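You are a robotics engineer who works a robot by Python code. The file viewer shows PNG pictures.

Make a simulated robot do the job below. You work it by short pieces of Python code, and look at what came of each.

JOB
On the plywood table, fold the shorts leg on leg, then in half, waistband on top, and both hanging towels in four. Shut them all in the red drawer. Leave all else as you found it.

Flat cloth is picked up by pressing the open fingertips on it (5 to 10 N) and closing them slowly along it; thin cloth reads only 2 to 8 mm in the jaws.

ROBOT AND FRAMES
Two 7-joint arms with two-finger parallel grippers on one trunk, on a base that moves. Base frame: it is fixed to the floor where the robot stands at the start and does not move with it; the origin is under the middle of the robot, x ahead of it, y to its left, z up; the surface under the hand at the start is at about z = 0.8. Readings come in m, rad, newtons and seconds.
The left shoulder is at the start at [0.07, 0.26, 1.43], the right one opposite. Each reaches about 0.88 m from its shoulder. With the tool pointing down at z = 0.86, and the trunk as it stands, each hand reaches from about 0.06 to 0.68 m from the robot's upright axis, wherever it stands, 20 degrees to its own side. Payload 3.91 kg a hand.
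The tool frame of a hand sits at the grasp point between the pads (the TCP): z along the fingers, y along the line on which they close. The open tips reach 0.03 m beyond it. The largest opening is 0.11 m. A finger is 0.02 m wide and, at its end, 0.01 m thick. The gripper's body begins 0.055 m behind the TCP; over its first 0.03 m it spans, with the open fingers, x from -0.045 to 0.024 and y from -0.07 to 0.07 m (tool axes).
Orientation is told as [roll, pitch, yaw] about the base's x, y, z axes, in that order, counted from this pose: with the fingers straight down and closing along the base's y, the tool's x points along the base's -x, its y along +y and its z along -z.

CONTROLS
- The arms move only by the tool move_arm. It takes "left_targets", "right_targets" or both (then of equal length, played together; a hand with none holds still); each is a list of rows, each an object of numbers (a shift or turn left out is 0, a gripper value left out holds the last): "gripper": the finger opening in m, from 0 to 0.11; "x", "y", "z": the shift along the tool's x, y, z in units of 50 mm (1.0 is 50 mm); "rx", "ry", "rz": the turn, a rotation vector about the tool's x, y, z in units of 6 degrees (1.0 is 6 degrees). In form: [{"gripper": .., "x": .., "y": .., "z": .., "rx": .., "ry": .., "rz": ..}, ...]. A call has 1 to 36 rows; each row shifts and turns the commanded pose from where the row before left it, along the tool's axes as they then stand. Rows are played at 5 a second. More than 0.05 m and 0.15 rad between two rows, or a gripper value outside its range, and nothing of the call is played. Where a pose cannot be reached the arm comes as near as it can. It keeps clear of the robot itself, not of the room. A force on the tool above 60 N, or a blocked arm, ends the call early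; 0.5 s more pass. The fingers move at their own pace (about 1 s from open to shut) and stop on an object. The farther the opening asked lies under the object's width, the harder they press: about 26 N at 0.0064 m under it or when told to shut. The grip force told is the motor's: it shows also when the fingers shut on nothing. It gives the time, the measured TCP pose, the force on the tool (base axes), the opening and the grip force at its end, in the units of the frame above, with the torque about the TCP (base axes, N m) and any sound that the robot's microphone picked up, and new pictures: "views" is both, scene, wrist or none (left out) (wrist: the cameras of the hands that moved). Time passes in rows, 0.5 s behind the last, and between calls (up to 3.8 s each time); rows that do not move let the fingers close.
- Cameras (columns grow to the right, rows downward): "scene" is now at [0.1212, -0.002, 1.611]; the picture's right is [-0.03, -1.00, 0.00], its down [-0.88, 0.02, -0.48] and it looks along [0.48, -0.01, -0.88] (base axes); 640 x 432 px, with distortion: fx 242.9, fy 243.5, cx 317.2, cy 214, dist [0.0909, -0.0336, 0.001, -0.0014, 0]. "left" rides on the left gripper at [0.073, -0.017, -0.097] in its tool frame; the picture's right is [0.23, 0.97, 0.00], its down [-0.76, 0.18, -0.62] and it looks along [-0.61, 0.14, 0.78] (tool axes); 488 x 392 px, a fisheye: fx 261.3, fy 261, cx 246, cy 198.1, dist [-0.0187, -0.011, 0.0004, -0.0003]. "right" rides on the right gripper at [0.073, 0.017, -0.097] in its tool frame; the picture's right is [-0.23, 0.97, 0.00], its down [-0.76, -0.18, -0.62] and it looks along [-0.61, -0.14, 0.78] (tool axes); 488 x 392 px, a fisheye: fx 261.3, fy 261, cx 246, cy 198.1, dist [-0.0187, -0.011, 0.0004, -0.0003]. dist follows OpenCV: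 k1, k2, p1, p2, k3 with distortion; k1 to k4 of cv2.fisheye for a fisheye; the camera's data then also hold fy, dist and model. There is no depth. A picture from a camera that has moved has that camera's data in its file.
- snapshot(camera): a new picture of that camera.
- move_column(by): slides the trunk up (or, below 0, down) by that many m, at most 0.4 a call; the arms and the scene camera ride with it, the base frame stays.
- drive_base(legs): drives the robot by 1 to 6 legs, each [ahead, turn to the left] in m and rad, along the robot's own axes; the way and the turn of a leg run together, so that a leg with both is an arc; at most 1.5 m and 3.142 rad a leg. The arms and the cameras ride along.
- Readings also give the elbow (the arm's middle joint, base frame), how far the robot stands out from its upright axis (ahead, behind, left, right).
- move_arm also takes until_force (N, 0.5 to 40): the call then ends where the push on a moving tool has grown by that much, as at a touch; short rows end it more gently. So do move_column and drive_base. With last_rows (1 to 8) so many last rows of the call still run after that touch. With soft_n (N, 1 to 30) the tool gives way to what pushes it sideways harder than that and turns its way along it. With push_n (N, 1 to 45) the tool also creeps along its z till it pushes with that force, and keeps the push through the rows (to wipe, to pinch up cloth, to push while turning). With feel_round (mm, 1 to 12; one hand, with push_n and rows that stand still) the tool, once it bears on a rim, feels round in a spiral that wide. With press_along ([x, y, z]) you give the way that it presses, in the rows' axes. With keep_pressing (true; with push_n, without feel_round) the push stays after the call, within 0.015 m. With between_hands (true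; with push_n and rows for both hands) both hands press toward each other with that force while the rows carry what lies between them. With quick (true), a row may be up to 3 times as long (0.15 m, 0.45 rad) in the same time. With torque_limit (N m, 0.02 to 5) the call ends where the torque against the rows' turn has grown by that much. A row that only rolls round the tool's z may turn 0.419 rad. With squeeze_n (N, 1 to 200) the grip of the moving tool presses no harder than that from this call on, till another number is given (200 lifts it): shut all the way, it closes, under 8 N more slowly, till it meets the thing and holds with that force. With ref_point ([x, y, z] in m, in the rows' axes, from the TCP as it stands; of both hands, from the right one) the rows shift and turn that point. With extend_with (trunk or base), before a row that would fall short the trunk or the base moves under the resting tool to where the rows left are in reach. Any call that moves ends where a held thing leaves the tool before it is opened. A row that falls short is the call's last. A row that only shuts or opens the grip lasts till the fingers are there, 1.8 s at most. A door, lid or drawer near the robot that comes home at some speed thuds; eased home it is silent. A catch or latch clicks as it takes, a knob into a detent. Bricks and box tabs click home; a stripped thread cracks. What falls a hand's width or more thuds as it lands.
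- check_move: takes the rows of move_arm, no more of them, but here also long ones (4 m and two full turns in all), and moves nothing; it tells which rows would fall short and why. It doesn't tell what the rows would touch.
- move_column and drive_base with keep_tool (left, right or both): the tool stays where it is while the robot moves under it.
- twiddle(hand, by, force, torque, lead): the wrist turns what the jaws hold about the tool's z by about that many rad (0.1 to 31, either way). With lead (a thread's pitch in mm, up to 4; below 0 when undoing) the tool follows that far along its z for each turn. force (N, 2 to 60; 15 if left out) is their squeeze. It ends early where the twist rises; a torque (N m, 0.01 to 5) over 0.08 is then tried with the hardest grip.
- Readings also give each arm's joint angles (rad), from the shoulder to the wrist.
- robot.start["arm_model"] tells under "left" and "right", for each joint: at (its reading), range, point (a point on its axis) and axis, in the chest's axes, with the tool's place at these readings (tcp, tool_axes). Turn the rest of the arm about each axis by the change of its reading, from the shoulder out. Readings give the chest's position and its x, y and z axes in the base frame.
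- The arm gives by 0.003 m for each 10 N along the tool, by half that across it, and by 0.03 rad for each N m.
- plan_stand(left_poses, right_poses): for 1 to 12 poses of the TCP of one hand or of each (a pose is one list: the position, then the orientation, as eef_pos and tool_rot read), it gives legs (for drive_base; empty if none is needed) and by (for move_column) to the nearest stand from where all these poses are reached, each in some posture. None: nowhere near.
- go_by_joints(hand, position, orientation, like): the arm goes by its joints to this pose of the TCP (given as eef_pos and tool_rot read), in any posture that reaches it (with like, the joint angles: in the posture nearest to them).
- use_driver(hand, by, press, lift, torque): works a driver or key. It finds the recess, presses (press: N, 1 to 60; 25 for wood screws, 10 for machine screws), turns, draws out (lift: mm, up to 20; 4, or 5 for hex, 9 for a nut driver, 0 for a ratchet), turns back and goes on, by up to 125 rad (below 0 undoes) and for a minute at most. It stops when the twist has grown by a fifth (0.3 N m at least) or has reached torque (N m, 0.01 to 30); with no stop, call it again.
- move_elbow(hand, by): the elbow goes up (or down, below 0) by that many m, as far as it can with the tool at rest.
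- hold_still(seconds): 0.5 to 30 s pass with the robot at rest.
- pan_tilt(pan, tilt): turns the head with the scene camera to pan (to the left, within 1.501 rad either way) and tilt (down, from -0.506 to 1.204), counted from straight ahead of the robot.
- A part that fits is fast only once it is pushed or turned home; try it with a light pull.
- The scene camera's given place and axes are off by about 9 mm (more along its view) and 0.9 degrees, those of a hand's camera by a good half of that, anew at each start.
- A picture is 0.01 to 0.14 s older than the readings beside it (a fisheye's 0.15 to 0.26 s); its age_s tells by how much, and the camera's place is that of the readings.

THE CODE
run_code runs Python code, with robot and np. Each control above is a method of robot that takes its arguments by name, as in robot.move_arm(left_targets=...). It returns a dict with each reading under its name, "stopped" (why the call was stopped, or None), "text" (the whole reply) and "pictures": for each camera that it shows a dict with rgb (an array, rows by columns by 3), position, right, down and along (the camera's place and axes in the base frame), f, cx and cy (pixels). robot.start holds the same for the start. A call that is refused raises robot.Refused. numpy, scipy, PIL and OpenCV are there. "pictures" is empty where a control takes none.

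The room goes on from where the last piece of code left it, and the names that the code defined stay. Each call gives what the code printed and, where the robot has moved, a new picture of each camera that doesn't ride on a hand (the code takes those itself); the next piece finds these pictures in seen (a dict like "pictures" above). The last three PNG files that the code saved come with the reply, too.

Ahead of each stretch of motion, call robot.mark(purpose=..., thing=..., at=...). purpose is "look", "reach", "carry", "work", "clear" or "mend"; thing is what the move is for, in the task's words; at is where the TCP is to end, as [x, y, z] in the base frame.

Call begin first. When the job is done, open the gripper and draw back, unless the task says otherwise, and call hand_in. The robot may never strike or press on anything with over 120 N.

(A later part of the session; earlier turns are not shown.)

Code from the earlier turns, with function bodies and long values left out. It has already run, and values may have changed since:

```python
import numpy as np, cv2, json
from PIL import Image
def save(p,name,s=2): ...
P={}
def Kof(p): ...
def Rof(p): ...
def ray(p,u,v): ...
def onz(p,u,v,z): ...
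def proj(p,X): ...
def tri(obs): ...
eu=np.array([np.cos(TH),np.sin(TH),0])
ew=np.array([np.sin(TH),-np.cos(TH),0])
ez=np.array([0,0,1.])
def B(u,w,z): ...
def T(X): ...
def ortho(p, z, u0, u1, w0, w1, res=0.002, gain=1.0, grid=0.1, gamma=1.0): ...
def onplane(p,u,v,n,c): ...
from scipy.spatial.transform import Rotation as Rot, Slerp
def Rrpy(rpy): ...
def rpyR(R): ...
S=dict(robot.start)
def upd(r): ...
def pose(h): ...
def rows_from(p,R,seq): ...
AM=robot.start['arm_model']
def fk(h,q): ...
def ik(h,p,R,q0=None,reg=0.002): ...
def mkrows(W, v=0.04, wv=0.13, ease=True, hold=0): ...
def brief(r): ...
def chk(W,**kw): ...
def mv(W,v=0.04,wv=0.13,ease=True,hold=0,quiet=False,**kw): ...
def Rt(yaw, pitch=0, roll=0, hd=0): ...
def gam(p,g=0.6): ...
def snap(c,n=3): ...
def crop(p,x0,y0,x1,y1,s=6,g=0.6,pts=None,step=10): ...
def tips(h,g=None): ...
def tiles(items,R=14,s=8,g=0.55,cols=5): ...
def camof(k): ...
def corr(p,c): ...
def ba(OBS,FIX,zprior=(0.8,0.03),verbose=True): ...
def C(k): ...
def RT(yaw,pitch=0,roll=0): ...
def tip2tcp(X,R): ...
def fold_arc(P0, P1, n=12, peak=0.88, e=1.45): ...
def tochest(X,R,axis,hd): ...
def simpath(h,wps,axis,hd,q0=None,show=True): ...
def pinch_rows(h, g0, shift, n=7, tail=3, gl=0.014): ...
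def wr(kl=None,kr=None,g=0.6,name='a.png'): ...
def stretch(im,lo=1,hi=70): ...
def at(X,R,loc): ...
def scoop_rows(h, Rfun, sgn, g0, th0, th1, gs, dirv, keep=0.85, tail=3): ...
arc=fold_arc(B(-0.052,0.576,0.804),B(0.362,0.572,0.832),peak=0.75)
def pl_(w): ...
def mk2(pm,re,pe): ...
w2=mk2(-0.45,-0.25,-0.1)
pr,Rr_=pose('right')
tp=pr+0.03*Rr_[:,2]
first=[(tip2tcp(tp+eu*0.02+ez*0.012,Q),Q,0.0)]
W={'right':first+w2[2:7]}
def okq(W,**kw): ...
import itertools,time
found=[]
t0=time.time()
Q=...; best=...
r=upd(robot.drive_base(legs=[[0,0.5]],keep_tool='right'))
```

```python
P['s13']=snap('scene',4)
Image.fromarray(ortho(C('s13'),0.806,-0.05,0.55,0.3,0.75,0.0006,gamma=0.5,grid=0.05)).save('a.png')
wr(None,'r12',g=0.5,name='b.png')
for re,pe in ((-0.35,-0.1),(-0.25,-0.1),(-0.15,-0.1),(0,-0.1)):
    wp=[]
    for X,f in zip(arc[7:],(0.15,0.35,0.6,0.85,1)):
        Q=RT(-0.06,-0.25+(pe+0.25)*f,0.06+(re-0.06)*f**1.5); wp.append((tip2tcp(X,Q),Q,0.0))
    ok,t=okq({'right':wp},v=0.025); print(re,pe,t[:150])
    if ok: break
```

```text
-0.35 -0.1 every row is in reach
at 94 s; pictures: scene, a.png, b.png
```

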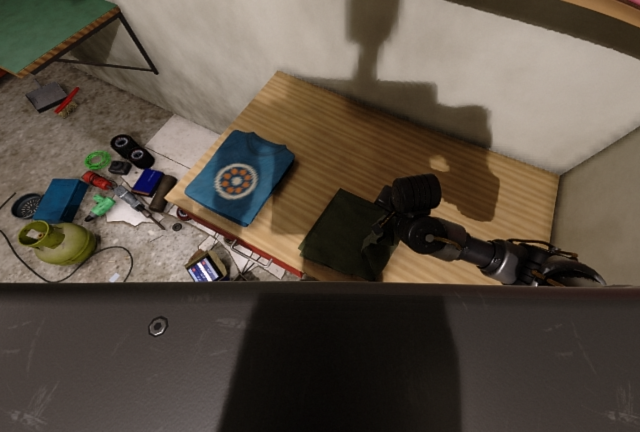

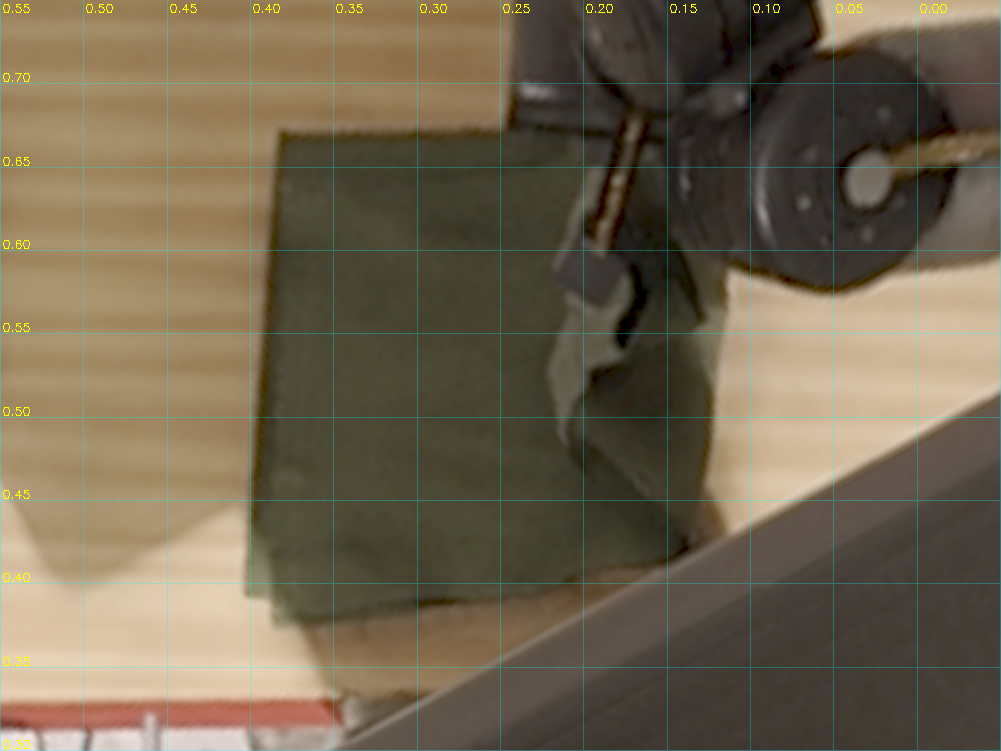

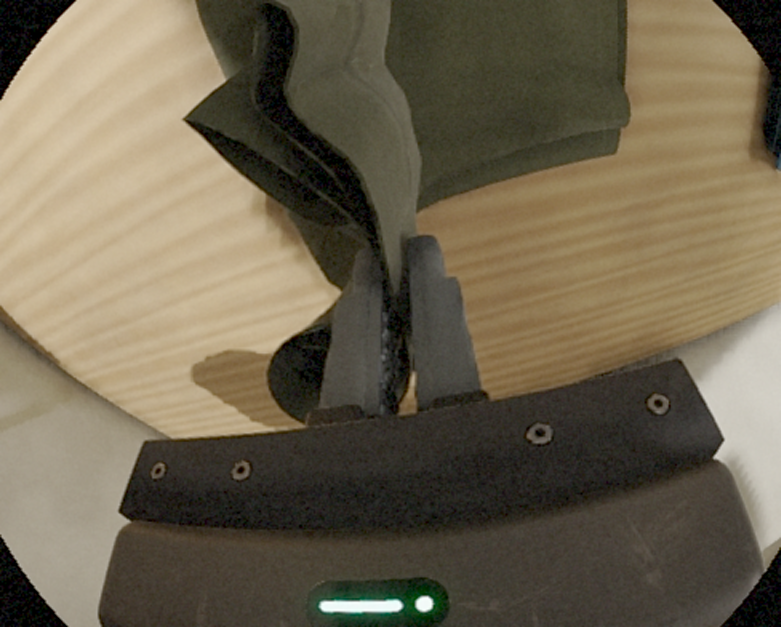

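```python
r=mv({'right':wp},v=0.025)
P['s14']=snap('scene',4)
Image.fromarray(ortho(C('s14'),0.812,-0.05,0.55,0.3,0.75,0.0006,gamma=0.5,grid=0.05)).save('a.png')
wr(None,'r13',g=0.5,name='b.png')
```

```text
stopped: None
left T [0.6435 0.044  0.8997] rpy [0.002, 0.004, -2.059] F [-0.1, -0.2, -0.1] open 0.0603 grip 0.0 elbowT [ 0.4093 -0.1015  1.082 ] q [-0.494, 0.058, 0.323, 2.122, 1.14, -1.787, -2.95]
right T [0.3715 0.569  0.8598] rpy [-0.347, -0.115, -1.019] F [-0.4, -0.2, -0.2] open 0.007 grip 9.2 elbowT [0.163  0.4266 1.114 ] q [0.501, -0.169, -0.791, 0.925, 0.222, -1.703, 1.052]
base [0.2199, 0.0135, -0.507] chest [0.1913 0.1092 1.4277] t 97.4
  + right joints allow a turn about the tool's z of : [0.349, -5.411]
at 97 s; pictures: scene, a.png, b.png
```

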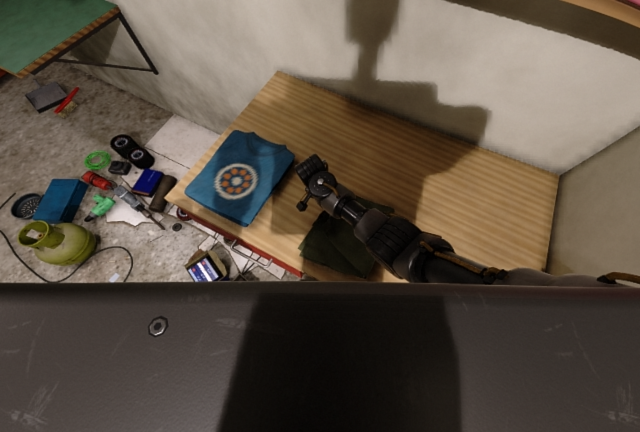

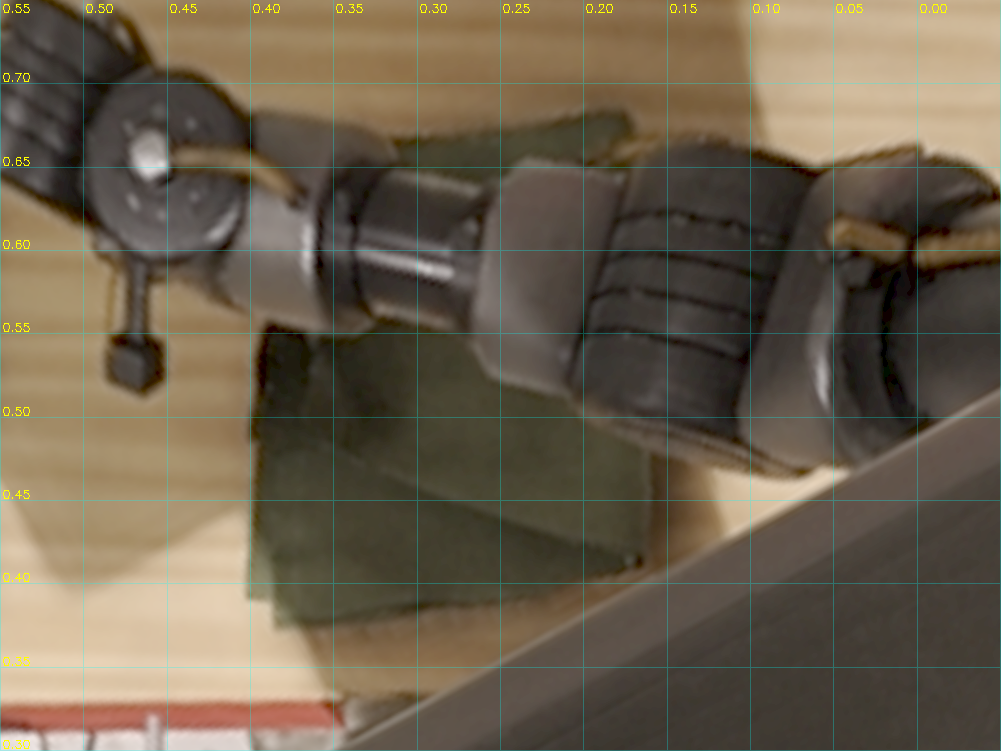

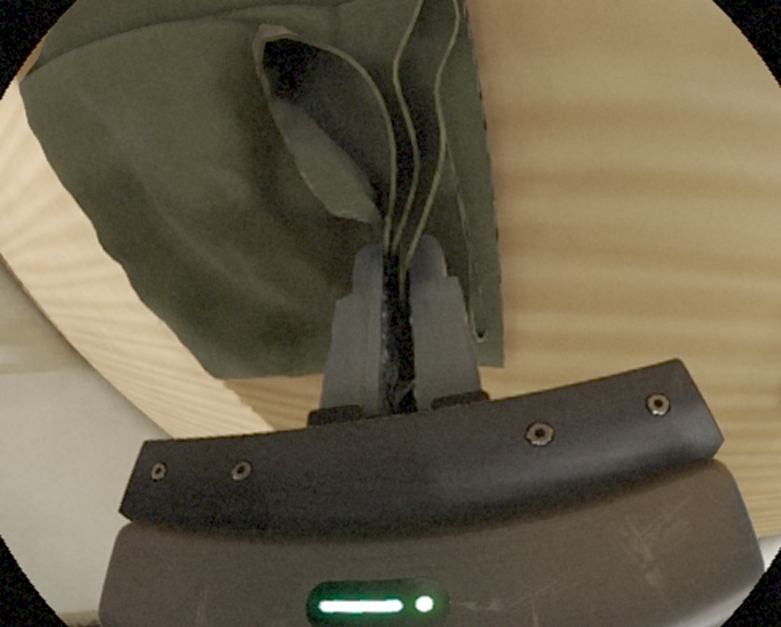

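```python
pr,Rr_=pose('right')
Q=RT(-0.06,-0.15,-0.25)
wp=[(pr+B(0.003,0,-0.004),Rr_,0.035),(pr+B(0.025,0,-0.012),Rr_,0.035),(pr+B(0.05,0,-0.012),Q,0.035),(pr+B(0.06,-0.02,0.04),RT(-0.06,-0.2,0),0.05),(B(0.36,0.45,0.95),RT(0,-0.25,0.1),0.06)]
if chk({'right':wp},v=0.018):
    robot.mark(purpose="clear",thing="shorts",at=wp[-1][0].tolist())
    r=upd(robot.move_arm(right_targets=[dict(gripper=0.035),{}]))
    r=mv({'right':wp},v=0.018)
    P['s15']=snap('scene',4)
    Image.fromarray(ortho(C('s15'),0.815,-0.05,0.55,0.3,0.75,0.0006,gamma=0.5,grid=0.05)).save('a.png')
    wr(None,'r14',g=0.5,name='b.png')
```

```text
15 rows: every row is in reach
stopped: None
left T [0.6437 0.044  0.8996] rpy [0.002, 0.004, -2.059] F [0.2, 0.2, -0.1] open 0.0603 grip 0.1 elbowT [ 0.4098 -0.1023  1.082 ] q [-0.496, 0.059, 0.321, 2.124, 1.14, -1.789, -2.948]
right T [0.3601 0.4492 0.9493] rpy [0.103, -0.25, -1.019] F [-0.4, 0.3, -0.3] open 0.0598 grip 0.1 elbowT [0.0522 0.3511 1.056 ] q [0.147, -0.003, -0.754, 1.834, -0.511, -1.798, 1.754]
base [0.2199, 0.0135, -0.507] chest [0.1917 0.1093 1.4273] t 103.5
  + right joints allow a turn about the tool's z of : [2.094, -1.396]
at 103 s; pictures: scene, a.png, b.png
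```

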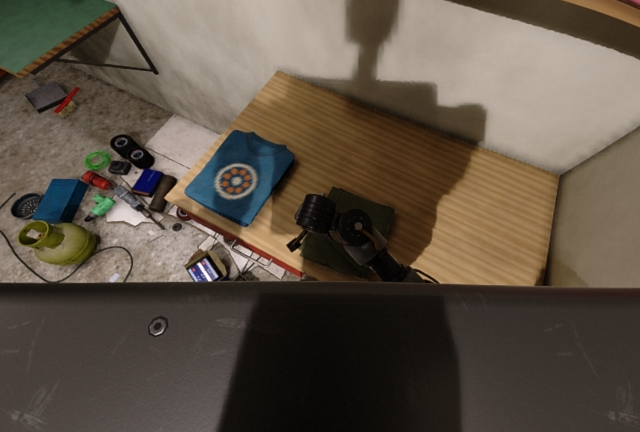

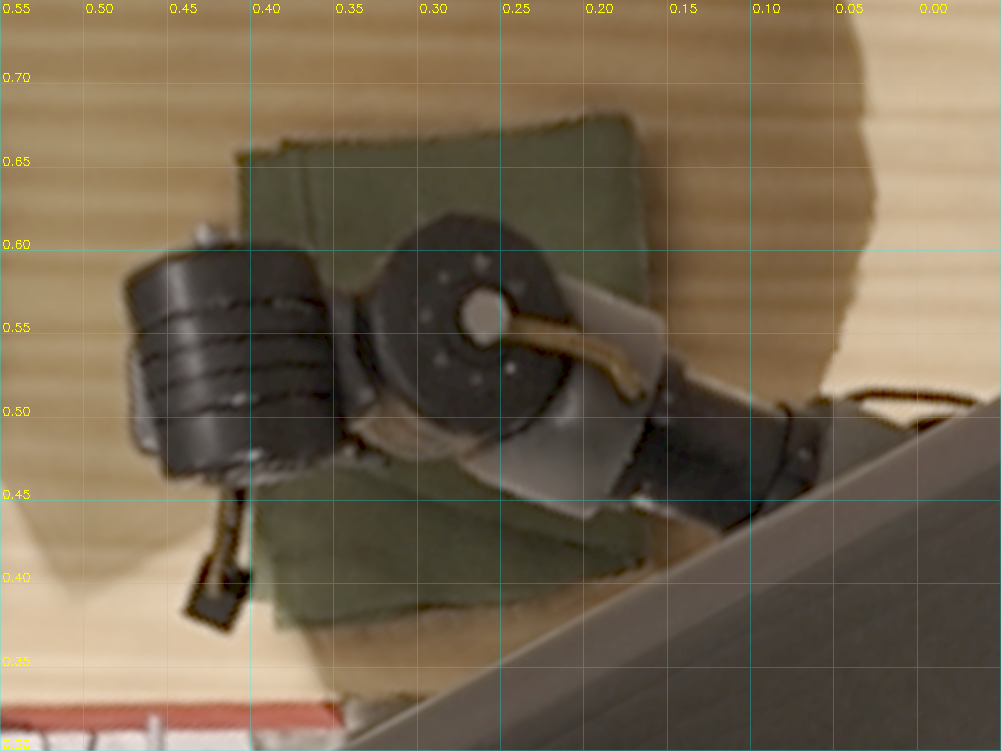

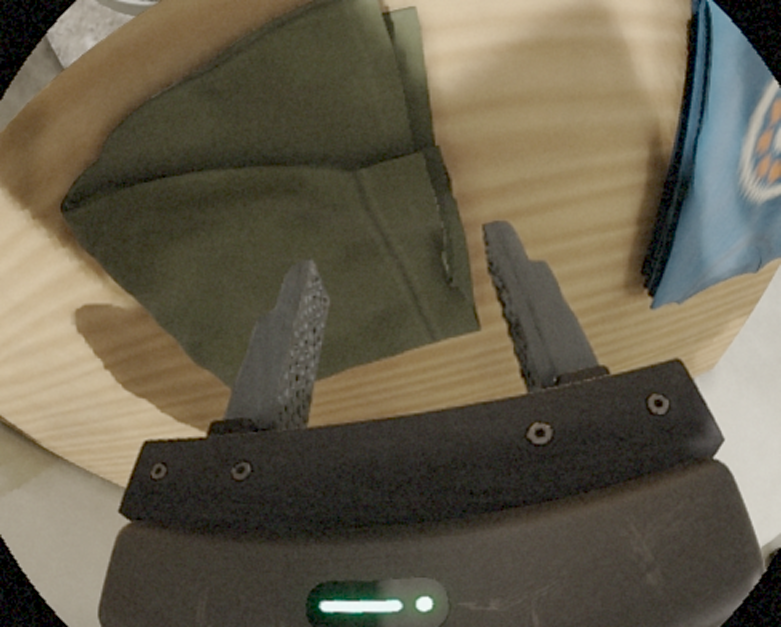

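```python
P['l13']=snap('left',4); P['s15']=snap('scene',6)
Image.fromarray(crop(P['scene'],250,130,350,260,8,g=0.6)).save('a.png')
Image.fromarray(crop(P['s15'],160,190,320,290,7,g=0.6)).save('b.png')
save(gam(P['l13']),'c.png')
```

```text
at 103 s; pictures: a.png, b.png, c.png
```

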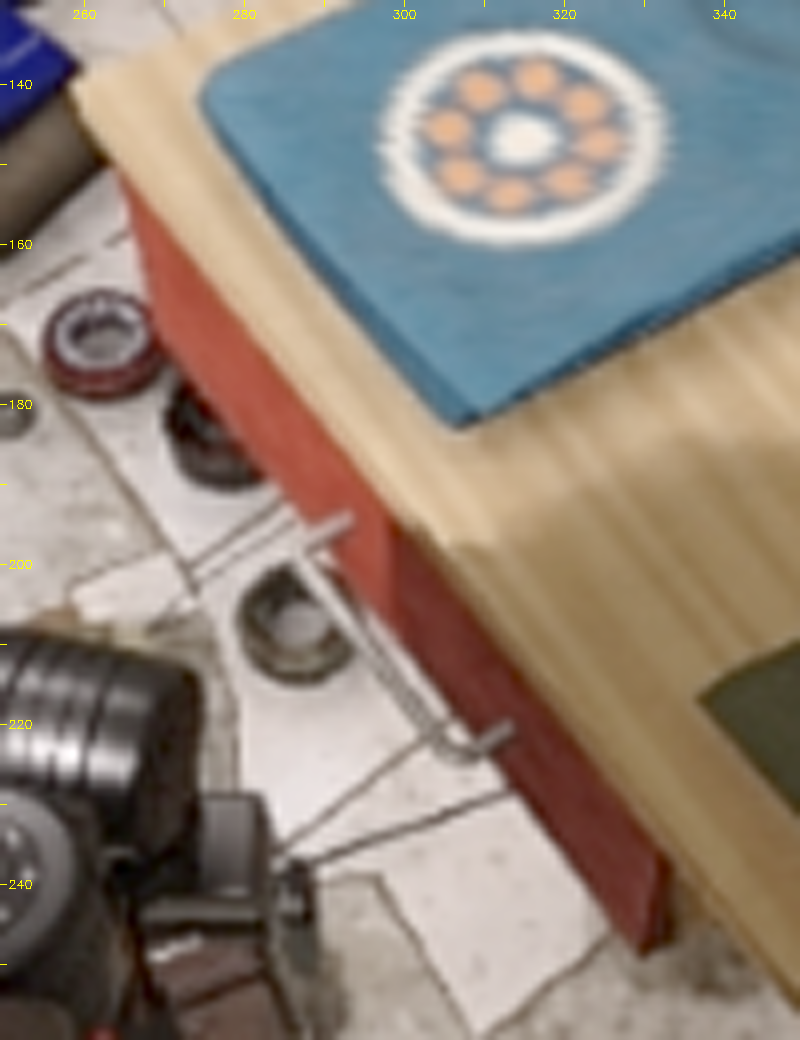

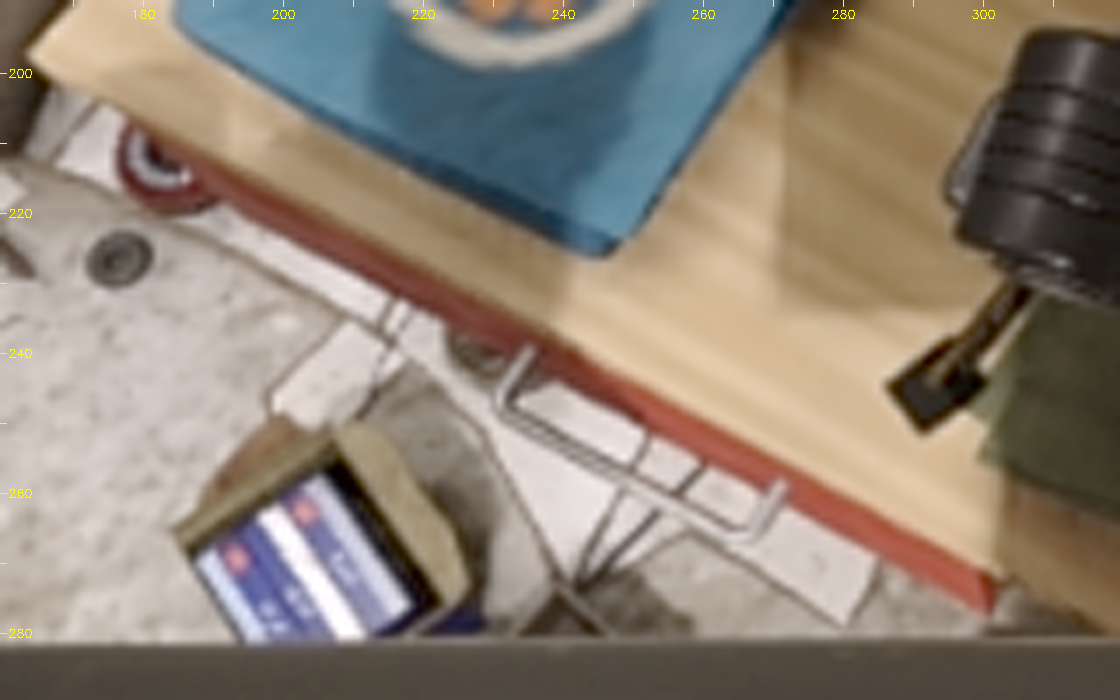

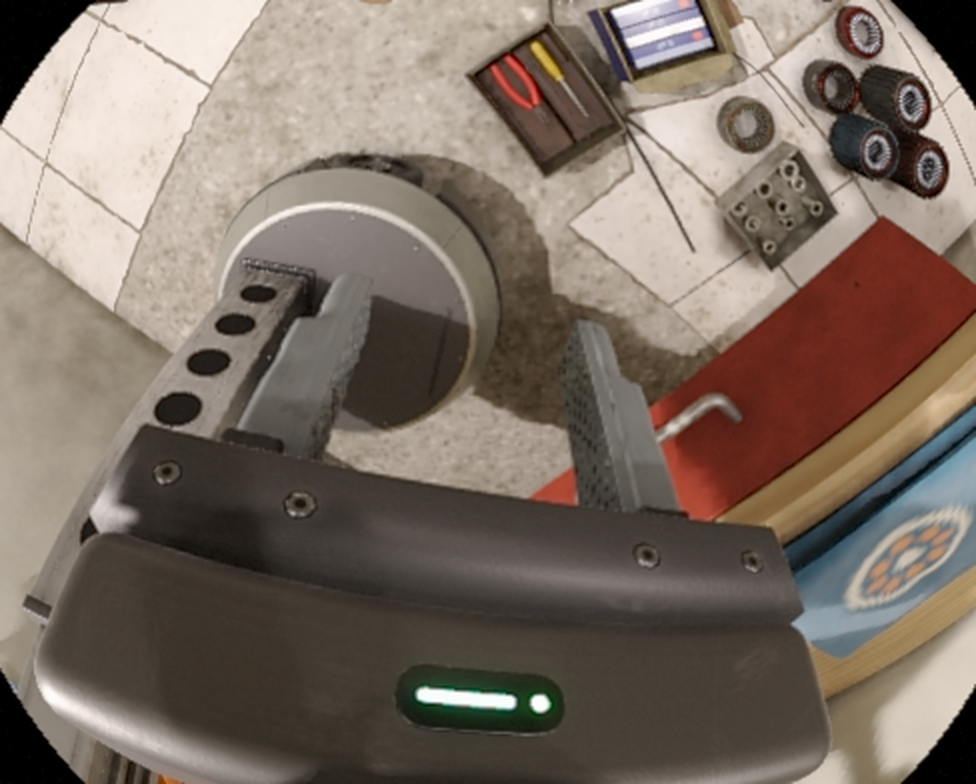

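```python
for n,obs in dict(
 hL_root=[('scene',293,194.3),('s15',235.2,239.3),('l11',298,79),('l13',369,208.5)],
 hR_root=[('scene',313,220.2),('s15',271,258.8),('l11',264,183)],
 hL_bar=[('scene',286,199),('s15',231,246.7),('l11',269,74),('l13',359,199.5)],
 hR_bar=[('scene',307,224),('s15',266.3,265.8),('l11',241.5,178)],
 botR=[('scene',330,248.3),('s15',300.7,277),('left',77,111)],
 botL=[('scene',269.5,172),('l13',441,107.5)]).items():
    X,e=tri([(C(k),u,v) for k,u,v in obs]); print(n,T(X),e)
# column: near face in l13, robot frame
hd=S['robot x, y, heading'][2]; ax=np.array(S['chest position'])*[1,1,0]; H=Rot.from_euler('z',hd).as_matrix()
for u,v in ((245/2,262/2),(312/2,270/2),(350/2,203/2),(478/2,330/2),(232/2,285/2)):
    print([ (H.T@(onz(C('l13'),u,v,z)-ax)).round(3) for z in (0.25,0.3)])
```

```text
hL_root [0.6516 0.333  0.6912] [0.0004, 0.0014, 0.0008, 0.0009]
hR_root [0.4924 0.3347 0.6912] [0.001, 0.001, 0.0009]
hL_bar [0.6481 0.2983 0.6915] [0.0037, 0.0043, 0.0015, 0.001]
hR_bar [0.4925 0.3033 0.6904] [0.0014, 0.0019, 0.0033]
botR [0.3716 0.3427 0.6065] [0.0033, 0.0012, 0.0021]
botL [0.8888 0.331  0.6052] [0.0029, 0.0029]
[array([-0.182,  0.111,  0.25 ]), array([-0.161,  0.137,  0.3  ])]
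[array([-0.06 ,  0.117,  0.25 ]), array([-0.047,  0.143,  0.3  ])]
[array([-0.012,  0.243,  0.25 ]), array([-0.001,  0.261,  0.3  ])]
[array([0.231, 0.068, 0.25 ]), array([0.225, 0.098, 0.3  ])]
[array([-0.207,  0.062,  0.25 ]), array([-0.184,  0.092,  0.3  ])]
at 103 s; pictures: none, as the robot has not moved
```

```python
hd=-0.507
pulld=-(ew+0.0154*eu); pulld/=np.linalg.norm(pulld)
HB=B(0.57,0.299,0.691)
for cz in (1.427,1.33):
  for yaw in (-np.pi/2,np.pi/2):
    Q=RT(yaw,-0.8); print(cz,yaw)
    q0=np.array(S['left_joint angles']); q0[6]=-2.0 if yaw<0 else 0.5
    simpath('left',[(at(HB+pulld*d,Q,[0,0,0.008]),Q) for d in (0,0.1,0.2,0.3,0.4)],B(0.1915,0.1093,cz),hd,q0=q0)
print('pick/place')
simpath('left',[(B(0.39,0.56,0.84),RT(0)),(B(0.35,0.5,1.06),RT(0,-0.4)),(B(0.55,0.17,1.06),RT(0,0,0.4)),(B(0.62,0.15,0.87),RT(0)),(B(0.82,0.15,0.67),RT(0))],B(0.1915,0.1093,1.36),hd,q0=np.array(AM['left']['at']));
```

```text
1.427 -1.5707963267948966
[0.57   0.2933 0.6966] 0.0001 [-0.23  0.18 -0.05  1.08 -0.39 -0.04 -1.72] [ 0.49 -0.03  1.06]
[0.5685 0.1933 0.6966] 0.0 [-0.41  0.25 -0.01  1.14 -0.43  0.09 -1.72] [ 0.48 -0.1   1.08]
[0.5669 0.0933 0.6966] 0.0 [-0.54  0.31  0.03  1.09 -0.46  0.28 -1.74] [ 0.48 -0.15  1.1 ]
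[ 0.5654 -0.0067  0.6966] 0.0 [-0.62  0.38  0.01  0.92 -0.48  0.53 -1.78] [ 0.5  -0.18  1.12]
[ 0.5638 -0.1067  0.6966] 0.0001 [-0.58  0.45 -0.18  0.54 -0.41  0.92 -1.76] [ 0.52 -0.17  1.12]
1.427 1.5707963267948966
[0.57   0.2933 0.6966] 0.0001 [ 0.28 -0.35  1.87  0.98 -0.8  -1.   -0.12] [0.41 0.18 1.07]
[0.5685 0.1933 0.6966] 0.0 [ 0.17 -0.24  2.03  0.95 -1.08 -1.11 -0.03] [0.42 0.12 1.06]
[0.5669 0.0933 0.6966] 0.0 [ 0.02 -0.1   2.14  0.79 -1.25 -1.16  0.01] [0.44 0.05 1.05]
[ 0.5654 -0.0067  0.6966] 0.0 [-0.16  0.07  2.22  0.5  -1.21 -1.18 -0.14] [ 0.46 -0.04  1.06]
[ 0.5638 -0.1067  0.6966] 0.0001 [-0.3   0.24  2.48  0.22 -0.7  -1.34 -0.74] [ 0.49 -0.12  1.09]
1.33 -1.5707963267948966
[0.57   0.2933 0.6966] 0.0001 [-0.39  0.29 -0.12  1.59 -0.36 -0.31 -1.48] [ 0.49 -0.1   0.98]
[0.5685 0.1933 0.6966] 0.0 [-0.61  0.36 -0.05  1.64 -0.36 -0.15 -1.48] [ 0.49 -0.17  1.02]
[0.5669 0.0933 0.6966] 0.0 [-0.79  0.42  0.02  1.61 -0.35  0.07 -1.51] [ 0.48 -0.22  1.07]
[ 0.5654 -0.0067  0.6966] 0.0 [-0.93  0.46  0.07  1.49 -0.34  0.32 -1.55] [ 0.48 -0.25  1.1 ]
[ 0.5638 -0.1067  0.6966] 0.0 [-1.01  0.5   0.06  1.26 -0.34  0.6  -1.6 ] [ 0.49 -0.27  1.13]
1.33 1.5707963267948966
[0.57   0.2933 0.6966] 0.0001 [ 0.81 -0.4   2.41  1.6   0.07 -1.52 -1.24] [0.46 0.32 1.07]
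[0.5685 0.1933 0.6966] 0.0 [ 0.67 -0.3   2.44  1.65  0.05 -1.73 -1.29] [0.47 0.28 1.03]
[0.5669 0.0933 0.6966] 0.0 [ 0.5  -0.18  2.45  1.62  0.03 -1.9  -1.33] [0.49 0.21 0.99]
[ 0.5654 -0.0067  0.6966] 0.0005 [ 0.31 -0.04  2.48  1.5   0.   -2.01 -1.35] [0.5  0.13 0.96]
[ 0.5638 -0.1067  0.6966] 0.0086 [ 0.1   0.1   2.51  1.25  0.   -2.01 -1.38] [0.51 0.03 0.95]
pick/place
[0.39 0.56 0.84] 0.0 [ 0.41 -0.27 -0.55  1.15 -0.04 -1.64  0.15] [0.43 0.25 1.04]
[0.35 0.5  1.06] 0.0102 [ 0.34 -0.17 -0.79  2.06 -0.   -2.01  0.34] [0.45 0.21 1.02]
[0.55 0.17 1.06] 0.1168 [ 1.01  0.74 -2.34  2.51  1.03 -2.01  0.52] [0.78 0.15 1.19]
[0.62 0.15 0.87] 0.0002 [-0.27  0.66 -0.6   2.24  1.47 -1.92 -1.14] [ 0.62 -0.1   1.05]
[0.82 0.15 0.67] 0.0001 [ 0.17  0.1   0.86  1.04  0.19 -1.22 -1.53] [0.55 0.09 0.99]
at 103 s; pictures: none, as the robot has not moved
```

```python
Qh=RT(-np.pi/2-0.0154,-0.8)
G=at(HB,Qh,[0,0,0.010]); pre=G-Qh[:,2]*0.05
Rr1=Rt(0,-0.3,0,hd)
W={'left':[(B(0.59,0.17,0.82),RT(-np.pi/2+0.1,-0.55),0.045),(pre,Qh,0.04)],'right':[(B(0.25,0.48,0.95),Rt(-0.25,-0.3,0,hd),0.06),(B(0.14,0.55,0.95),Rr1,0.06)]}
if chk(W):
    robot.mark(purpose="reach",thing="red drawer",at=G.tolist())
    r=mv(W); P['l14']=snap('left',3)
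    im=crop(C('l14'),60,20,440,280,3,step=20,pts=proj(C('l14'),[B(u,0.299,0.691) for u in np.linspace(0.49,0.65,9)])); Image.fromarray(im).save('a.png')
    P['s16']=snap('scene',4)
    Image.fromarray(ortho(C('s16'),0.815,0.05,0.65,0.3,0.75,0.0006,gamma=0.5,grid=0.05)).save('b.png')
```

```text
10 rows: left hand would fall short: row 2, 3, 4, 5, 6, 7, 8, 9, 10 (row 2: the arm would meet the robot's body; short by 0.027 m and 0.122 rad; another posture of the arm reaches the last pose; with extend_with the robot looks for a place from which the rows are in reach)
at 103 s; pictures: scene
```

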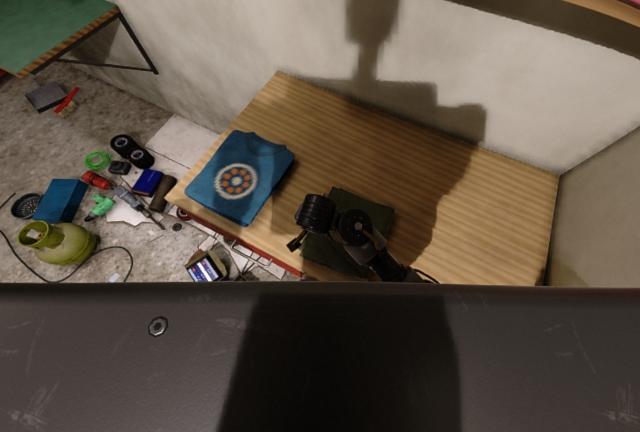

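```python
rng=np.random.default_rng(0)
Wr=W['right']; cands=[]
for via,yaw,pt,ro in [(B(0.64,0.12,0.78),0.1,-0.3,0),(B(0.66,0.16,0.78),0.2,-0.3,0),(B(0.68,0.2,0.8),0.1,-0.4,0),(B(0.66,0.15,0.76),0.1,-0.4,-0.2),(B(0.62,0.18,0.76),0.0,-0.4,-0.2)]:
    W={'left':[(via,RT(-np.pi/2+yaw,pt,ro),0.045),(pre,Qh,0.04)],'right':Wr}
    ok,t=okq(W); print(T(via),t[:200])
    if ok: cands.append(W)
```

```text
[0.64 0.12 0.78] left hand would fall short: row 1, 2, 3, 4, 5, 6, 7, 8, 9 (row 1: the arm would meet the robot's body; short by 0.007 m and 0.017 rad; another posture of the arm reaches the last pose; with extend_wit
[0.66 0.16 0.78] left hand would fall short: row 2, 3, 4, 5, 6, 7, 8, 9, 10 (row 2: the arm would meet the robot's body; short by 0.04 m and 0.087 rad; another posture of the arm reaches the last pose; with extend_wit
[0.68 0.2  0.8 ] left hand would fall short: row 2, 3, 4, 5, 6, 7, 8, 9, 10 (row 2: the arm would meet the robot's body; short by 0.03 m and 0.07 rad; another posture of the arm reaches the last pose; with extend_with
[0.66 0.15 0.76] left hand would fall short: row 1, 2, 3, 4, 5, 6, 7, 8, 9, 10 (row 1: the arm would meet the robot's body; short by 0.004 m and 0.017 rad; another posture of the arm reaches the last pose; with extend
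[0.62 0.18 0.76] left hand would fall short: row 2, 3, 4, 5, 6, 7, 8, 9, 10 (row 2: the arm would meet the robot's body; short by 0.043 m and 0.122 rad; another posture of the arm reaches the last pose; with extend_wi
at 103 s; pictures: scene
```

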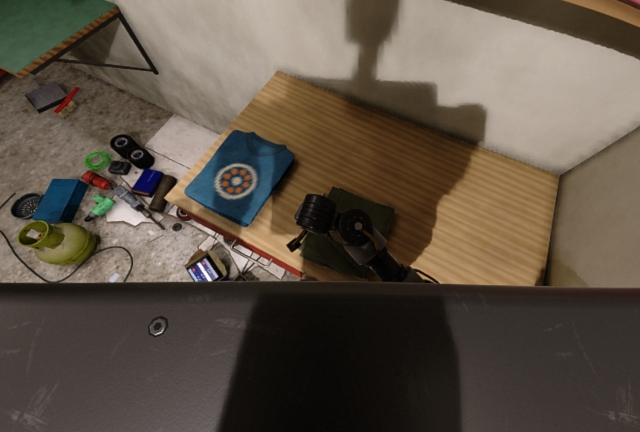

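```python
def chest():
    return np.array(S['chest position']),np.array(S['chest axes']).T
def ikw(h,X,R,q0,reg=0.002):
    c,Hc=chest(); return ik(h,Hc.T@(np.array(X)-c),Hc.T@R,np.array(q0,float),reg)
def jpath(h,q1,n=6):
    c,Hc=chest(); q0=np.array(S[h+'_joint angles'])
    for f in np.linspace(0,1,n):
        a,A,pts=fk(h,q0+(q1-q0)*f); print(T(Hc@a+c).round(3),'z',T(Hc@A[:,2]).round(2),'elb',T(Hc@pts[3]+c).round(2))
pre=G-Qh[:,2]*0.06
q1,e=ikw('left',pre,Qh,[-0.25,0.35,-0.4,1.3,-0.2,-0.3,-1.5]); print(q1,e); jpath('left',q1)
```

```text
[-0.3736  0.3945 -0.3199  1.3806 -0.186  -0.0714 -1.4357] 5.082081454337615e-06
[0.643 0.044 0.899] z [ 0. -0. -1.] elb [ 0.41 -0.1   1.08]
[0.698 0.062 0.867] z [ 0.26 -0.14 -0.96] elb [ 0.43 -0.1   1.08]
[0.731 0.118 0.838] z [ 0.48 -0.02 -0.87] elb [ 0.46 -0.1   1.08]
[0.72  0.19  0.804] z [ 0.53  0.26 -0.81] elb [ 0.48 -0.1   1.08]
[0.66  0.242 0.768] z [ 0.35  0.55 -0.76] elb [ 0.5  -0.11  1.08]
[0.57  0.249 0.74 ] z [ 0.    0.72 -0.7 ] elb [ 0.53 -0.11  1.09]
at 103 s; pictures: none, as the robot has not moved
```

```python
robot.mark(purpose="reach",thing="red drawer",at=G.tolist())
r=upd(robot.go_by_joints(hand='left',position=pre.tolist(),orientation=rpyR(Qh).tolist(),like=q1.tolist())); brief(r)
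P['l14']=snap('left',3)
im=crop(C('l14'),60,0,440,280,3,step=20,pts=proj(C('l14'),[B(u,0.299,0.691) for u in np.linspace(0.49,0.65,9)])); Image.fromarray(im).save('a.png')
```

```text
stopped: None
left T [0.5699 0.2488 0.7395] rpy [0.801, 0.014, -2.576] F [0.9, 0.0, 3.5] open 0.0603 grip 0.0 elbowT [ 0.5277 -0.1057  1.088 ] q [-0.372, 0.4, -0.333, 1.379, -0.173, -0.068, -1.431]
right T [0.3601 0.4497 0.9499] rpy [0.105, -0.25, -1.019] F [0.1, 0.2, -0.1] open 0.0598 grip 0.1 elbowT [0.0522 0.3511 1.057 ] q [0.147, -0.005, -0.752, 1.834, -0.511, -1.798, 1.751]
base [0.2199, 0.0135, -0.507] chest [0.1916 0.1093 1.4275] t 107.6
at 108 s; pictures: scene, a.png
```

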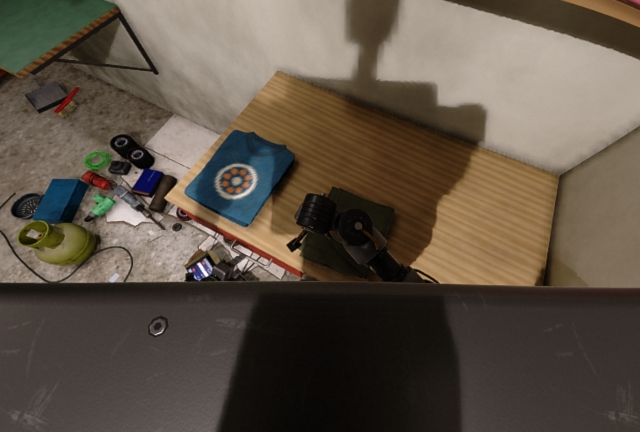

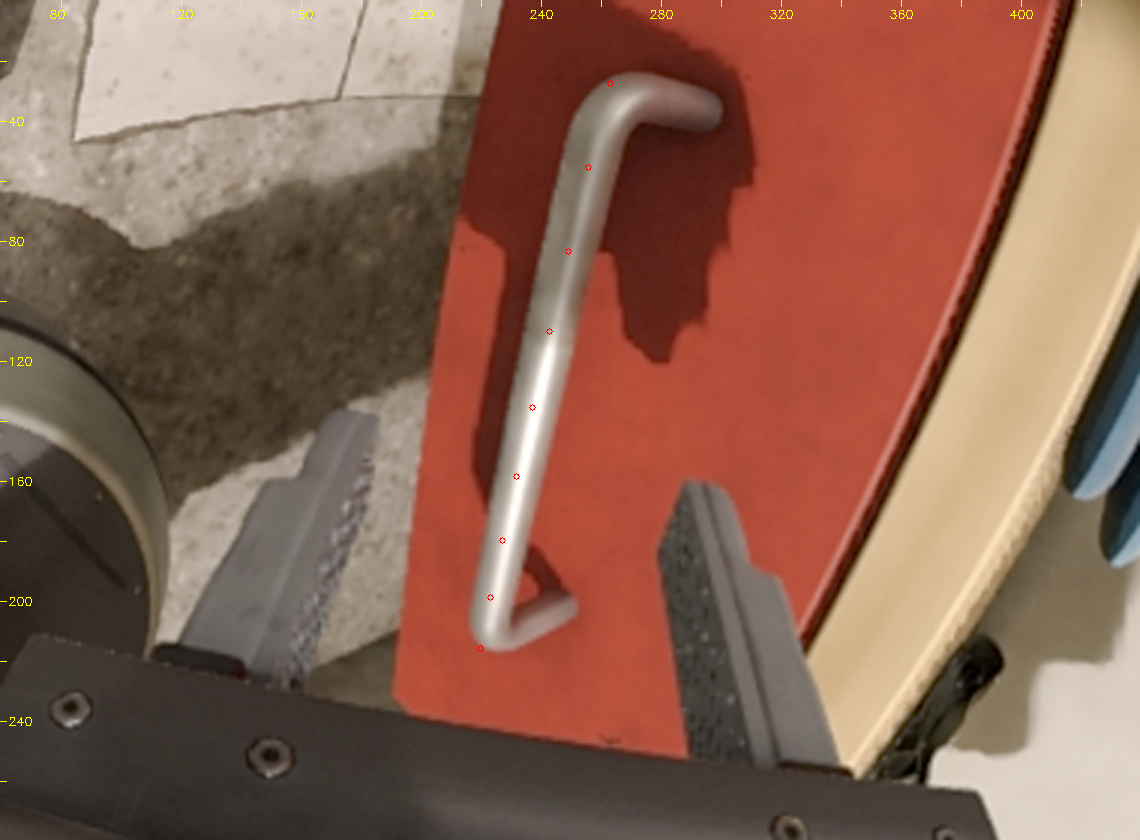

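```python
G=at(HB,Qh,[0,0,0.012])
W={'left':[(G-Qh[:,2]*0.03,Qh,0.028),(G,Qh,0.028)],'right':[(B(0.22,0.5,0.95),Rt(-0.25,-0.3,0,hd),0.06),(B(0.12,0.55,0.95),Rr1,0.06)]}
if chk(W):
    r=mv(W,quiet=True); print(r['stopped'],S['left_wrist_force'])
    r=upd(robot.move_arm(left_targets=[dict(gripper=0.0),{}])); brief(r)
    pl,Rl=pose('left')
    chk({'left':[(pl+pulld*0.4,Rl,None)]},v=0.025)
```

```text
8 rows: every row is in reach
None [0.9, 0.2, 3.4]
stopped: None
left T [0.57   0.2923 0.701 ] rpy [0.803, 0.0, -2.569] F [1.8, -1.6, 6.6] open 0.012 grip 25.6 elbowT [ 0.5256 -0.0438  1.067 ] q [-0.208, 0.316, -0.377, 1.124, -0.18, 0.01, -1.457]
right T [0.1207 0.5496 0.9496] rpy [0.002, -0.295, -0.51] F [-0.1, 0.4, -0.2] open 0.0598 grip 0.0 elbowT [0.0175 0.2117 1.058 ] q [-0.246, -0.175, 0.25, 2.19, -0.319, -1.627, 0.023]
base [0.22, 0.0135, -0.507] chest [0.1914 0.1094 1.4278] t 111.0
  + left_mean force : [1.31, -0.84, 5.15]
  + right_mean force : [-0.23, 0.39, -0.2]
  + left joints allow a turn about the tool's z of : [2.967, -3.665]
18 rows: every row is in reach
at 111 s; pictures: scene
```

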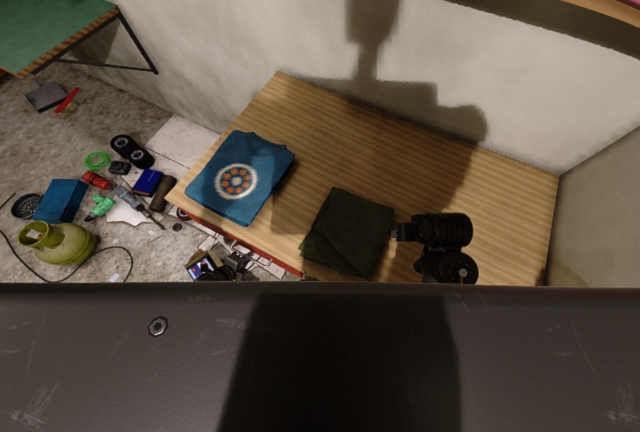

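```python
robot.mark(purpose="work",thing="red drawer",at=(pl+pulld*0.36).tolist())
P0drawer=pl.copy()
ds=np.cumsum([0.004,0.007,0.012,0.018]+[0.022]*8+[0.012])
rows=rows_from(pl,Rl,[(pl+pulld*d,Rl,None) for d in ds])
r=upd(robot.move_arm(left_targets=rows)); brief(r)
wr('l15',None)
```

```text
stopped: None
left T [0.5666 0.0719 0.7011] rpy [0.813, -0.005, -2.567] F [7.9, -15.7, 4.7] open 0.0117 grip 26.7 elbowT [ 0.5206 -0.1663  1.122 ] q [-0.56, 0.461, -0.3, 1.105, -0.143, 0.4, -1.463]
right T [0.1203 0.5512 0.9495] rpy [0.004, -0.293, -0.511] F [-0.4, 0.7, 0.1] open 0.0598 grip 0.0 elbowT [0.0175 0.2117 1.058 ] q [-0.244, -0.176, 0.251, 2.19, -0.318, -1.628, 0.019]
base [0.2199, 0.0135, -0.507] chest [0.191  0.1115 1.4281] t 114.1
  + left joints allow a turn about the tool's z of : [2.793, -6.283]
at 114 s; pictures: scene, a.png
```

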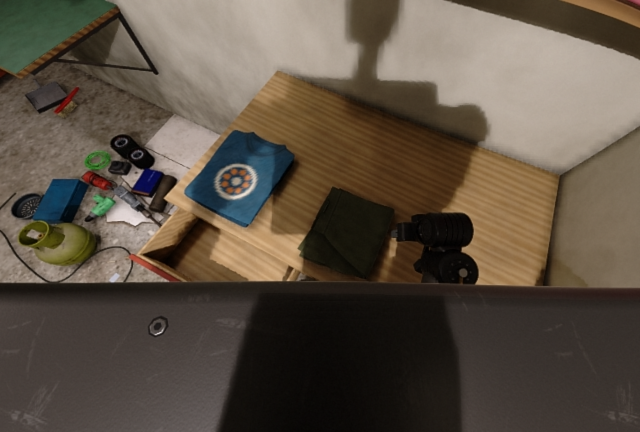

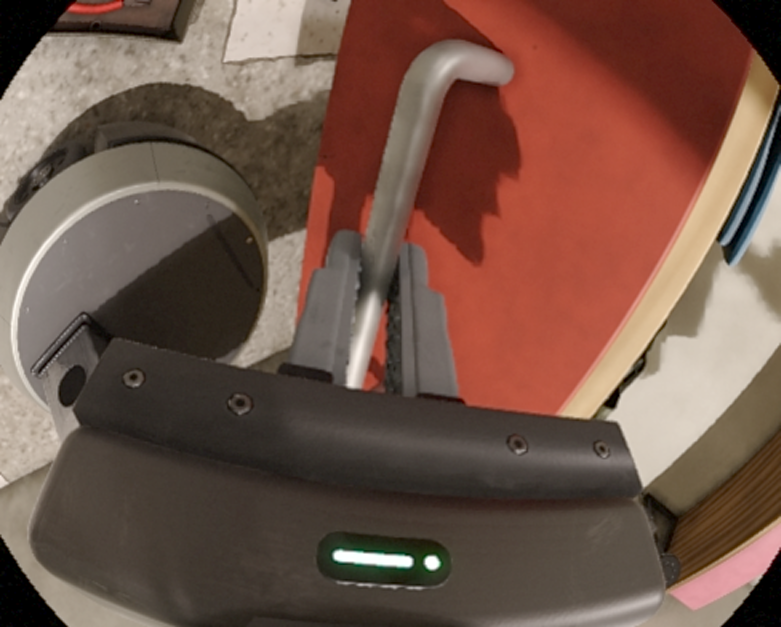

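```python
P['s17']=snap('scene',6)
Image.fromarray(crop(P['s17'],120,190,330,290,6,g=0.55)).save('a.png')
print(S['clock'],T(S['left_eef_pos']),T(S['left_wrist_force']),ds[-1])
```

```text
114.1 [0.5666 0.0719 0.7011] [-1.9253 17.4698  4.7   ] 0.22899999999999995
at 114 s; pictures: a.png
```

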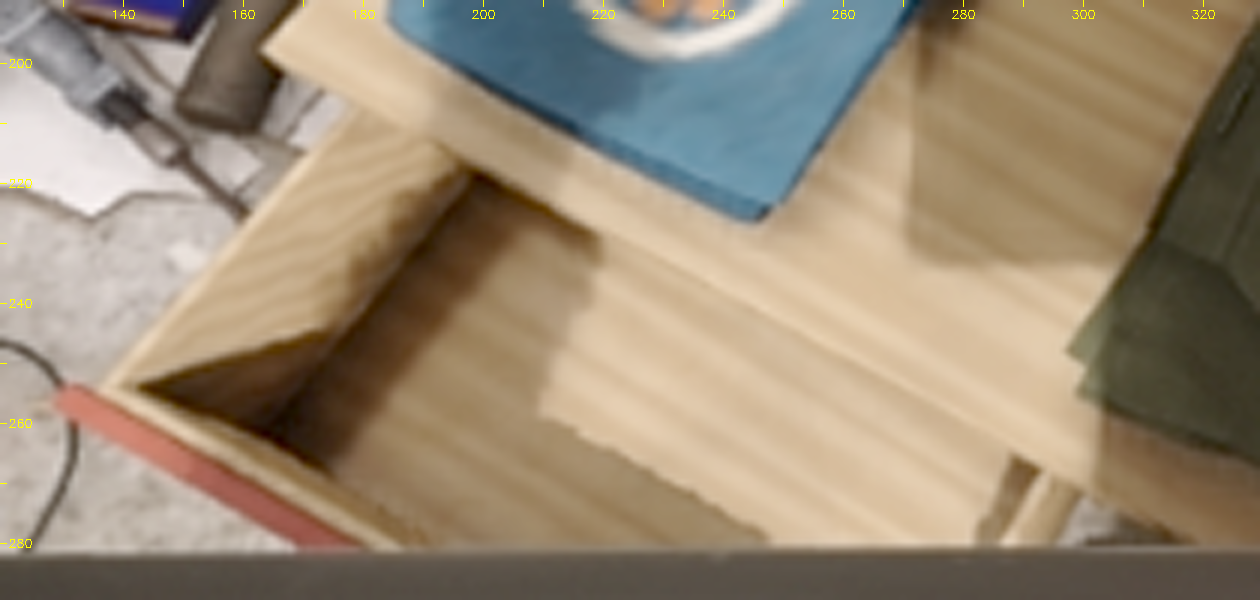

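```python
pl,Rl=pose('left')
rows=rows_from(pl,Rl,[(pl+pulld*d,Rl,None) for d in np.arange(1,10)*0.02])
print(robot.check_move(left_targets=rows)['text'])
r=upd(robot.move_arm(left_targets=rows,until_force=14)); brief(r); print(T(S['left_wrist_force']))
P['s18']=snap('scene',4)
Image.fromarray(crop(P['s18'],90,190,330,290,5,g=0.55)).save('a.png')
```

```text
every row is in reach
stopped: None
left T [ 0.5639 -0.1084  0.7013] rpy [0.81, -0.009, -2.567] F [3.9, -17.5, -2.3] open 0.0117 grip 26.2 elbowT [ 0.5198 -0.1799  1.132 ] q [-0.607, 0.482, -0.353, 0.614, -0.105, 0.934, -1.482]
right T [0.1204 0.5509 0.9498] rpy [0.002, -0.293, -0.51] F [-0.3, 0.5, 0.1] open 0.0598 grip 0.1 elbowT [0.0175 0.2117 1.058 ] q [-0.244, -0.176, 0.251, 2.192, -0.318, -1.628, 0.019]
base [0.2199, 0.0135, -0.507] chest [0.1911 0.1111 1.428 ] t 121.8
  + left joints allow a turn about the tool's z of : [2.269, -5.061]
[-6.2604 16.8008 -2.3   ]
at 122 s; pictures: scene, a.png
```

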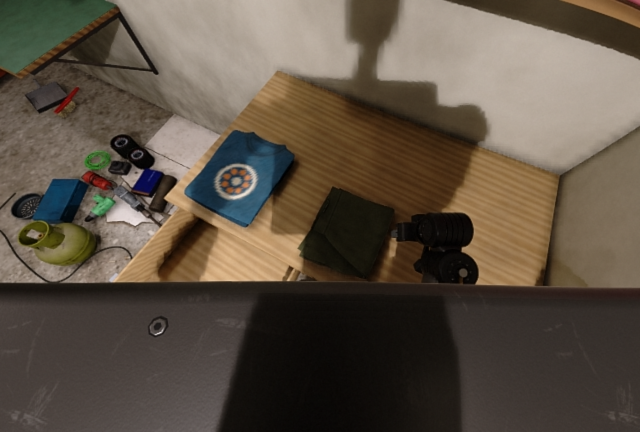

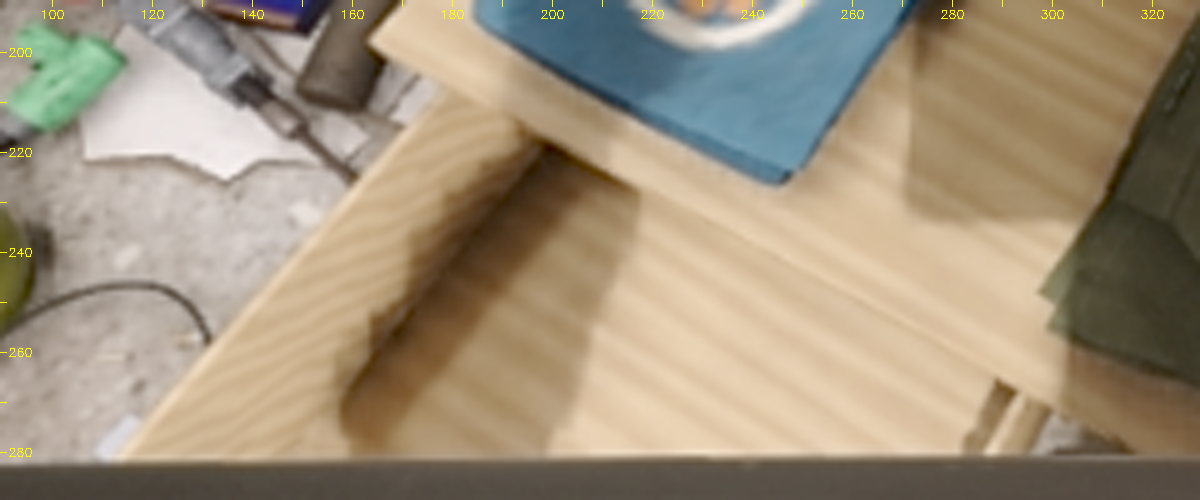

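```python
P['s18']=snap('scene',8)
Image.fromarray(stretch(ortho(C('s18'),0.812,0.1,0.5,0.33,0.73,0.0005,gamma=0.5,grid=0.05),1,90)).save('a.png')
c=C('s18')
for z in (0.74,0.76): print('side top',z,T(onz(c,114,280,z)),T(onz(c,179,209,z)),'right side top',T(onz(c,289.5,280,z)),T(onz(c,294,271,z)))
print('front top',T(onplane(C('s17'),130,254,ew,0.334-0.22+0.008)), T(onplane(C('s17'),138,253.5,ew,0.334-0.22+0.022)))
for U in (0.85,0.86): print('floor',T(onplane(c,162,265,eu,U)),T(onplane(c,197,219,eu,U)))
print('inner floor corner',T(onplane(C('s17'),165,259.5,ew,0.334-0.22+0.03)))
cst=np.array(S['chest position'])
simpath('right',[(B(0.38,0.55,0.84),RT(0,0,-0.16)),(B(0.36,0.55,0.84),RT(0,0,-0.33)),(B(0.36,0.54,0.95),RT(0,-0.1,0.2)),(B(0.36,0.52,1.10),RT(0,-0.2,0.75))],cst,hd,q0=np.array([0.5,-0.1,-0.8,1.0,0.2,-1.7,1.0]))
print()
simpath('right',[(B(0.58,0.17,1.08),RT(0,0,0.75)),(B(0.6,0.17,0.9),RT(0,0,0.3)),(B(0.7,0.17,0.78),RT(0,0,0.2)),(B(0.8,0.17,0.69),RT(0,0,0.3))],cst-ez*0.0,hd+1.0,q0=np.array([0.3,0,-0.5,2.0,0.2,-1.5,1.5]));
```

```text
side top 0.74 [0.8859 0.0329 0.74  ] [0.8844 0.327  0.74  ] right side top [0.3826 0.2985 0.74  ] [0.3847 0.3317 0.74  ]
side top 0.76 [0.871  0.0371 0.76  ] [0.8696 0.3244 0.76  ] right side top [0.3794 0.2966 0.76  ] [0.3815 0.329  0.76  ]
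front top [0.8881 0.122  0.7655] [0.8596 0.136  0.7758]
floor [0.85   0.1307 0.6435] [0.85   0.3362 0.6638]
floor [0.86   0.1293 0.6277] [0.86   0.3382 0.6483]
inner floor corner [0.9282 0.144  0.5291]
[0.38 0.55 0.84] 0.0 [ 0.39 -0.19 -0.6   1.02  0.16 -1.58  0.94] [0.15 0.4  1.1 ]
[0.36 0.55 0.84] 0.0 [ 0.45 -0.18 -0.69  0.92  0.18 -1.68  0.98] [0.16 0.41 1.11]
[0.36 0.54 0.95] 0.0 [ 0.16 -0.09 -0.51  1.73  0.18 -1.69  0.83] [0.08 0.35 1.06]
[0.36 0.52 1.1 ] 0.0001 [-0.04 -0.4  -0.27  2.24  0.44 -1.67  0.28] [0.14 0.24 1.08]

[0.58 0.17 1.08] 0.0009 [ 1.12  0.17 -2.11  2.23  0.67 -1.91  3.  ] [0.57 0.44 1.25]
[0.6  0.17 0.9 ] 0.0001 [ 0.2   0.09 -0.97  1.69  0.27 -1.53  2.19] [0.33 0.39 1.06]
[0.7  0.17 0.78] 0.0001 [ 0.41 -0.17 -0.63  0.79 -0.01 -1.06  2.15] [0.42 0.31 1.1 ]
[0.8  0.17 0.69] 0.0849 [ 0.63 -0.27 -0.6   0.18  0.   -0.52  2.14] [0.48 0.28 1.15]
at 122 s; pictures: a.png
```

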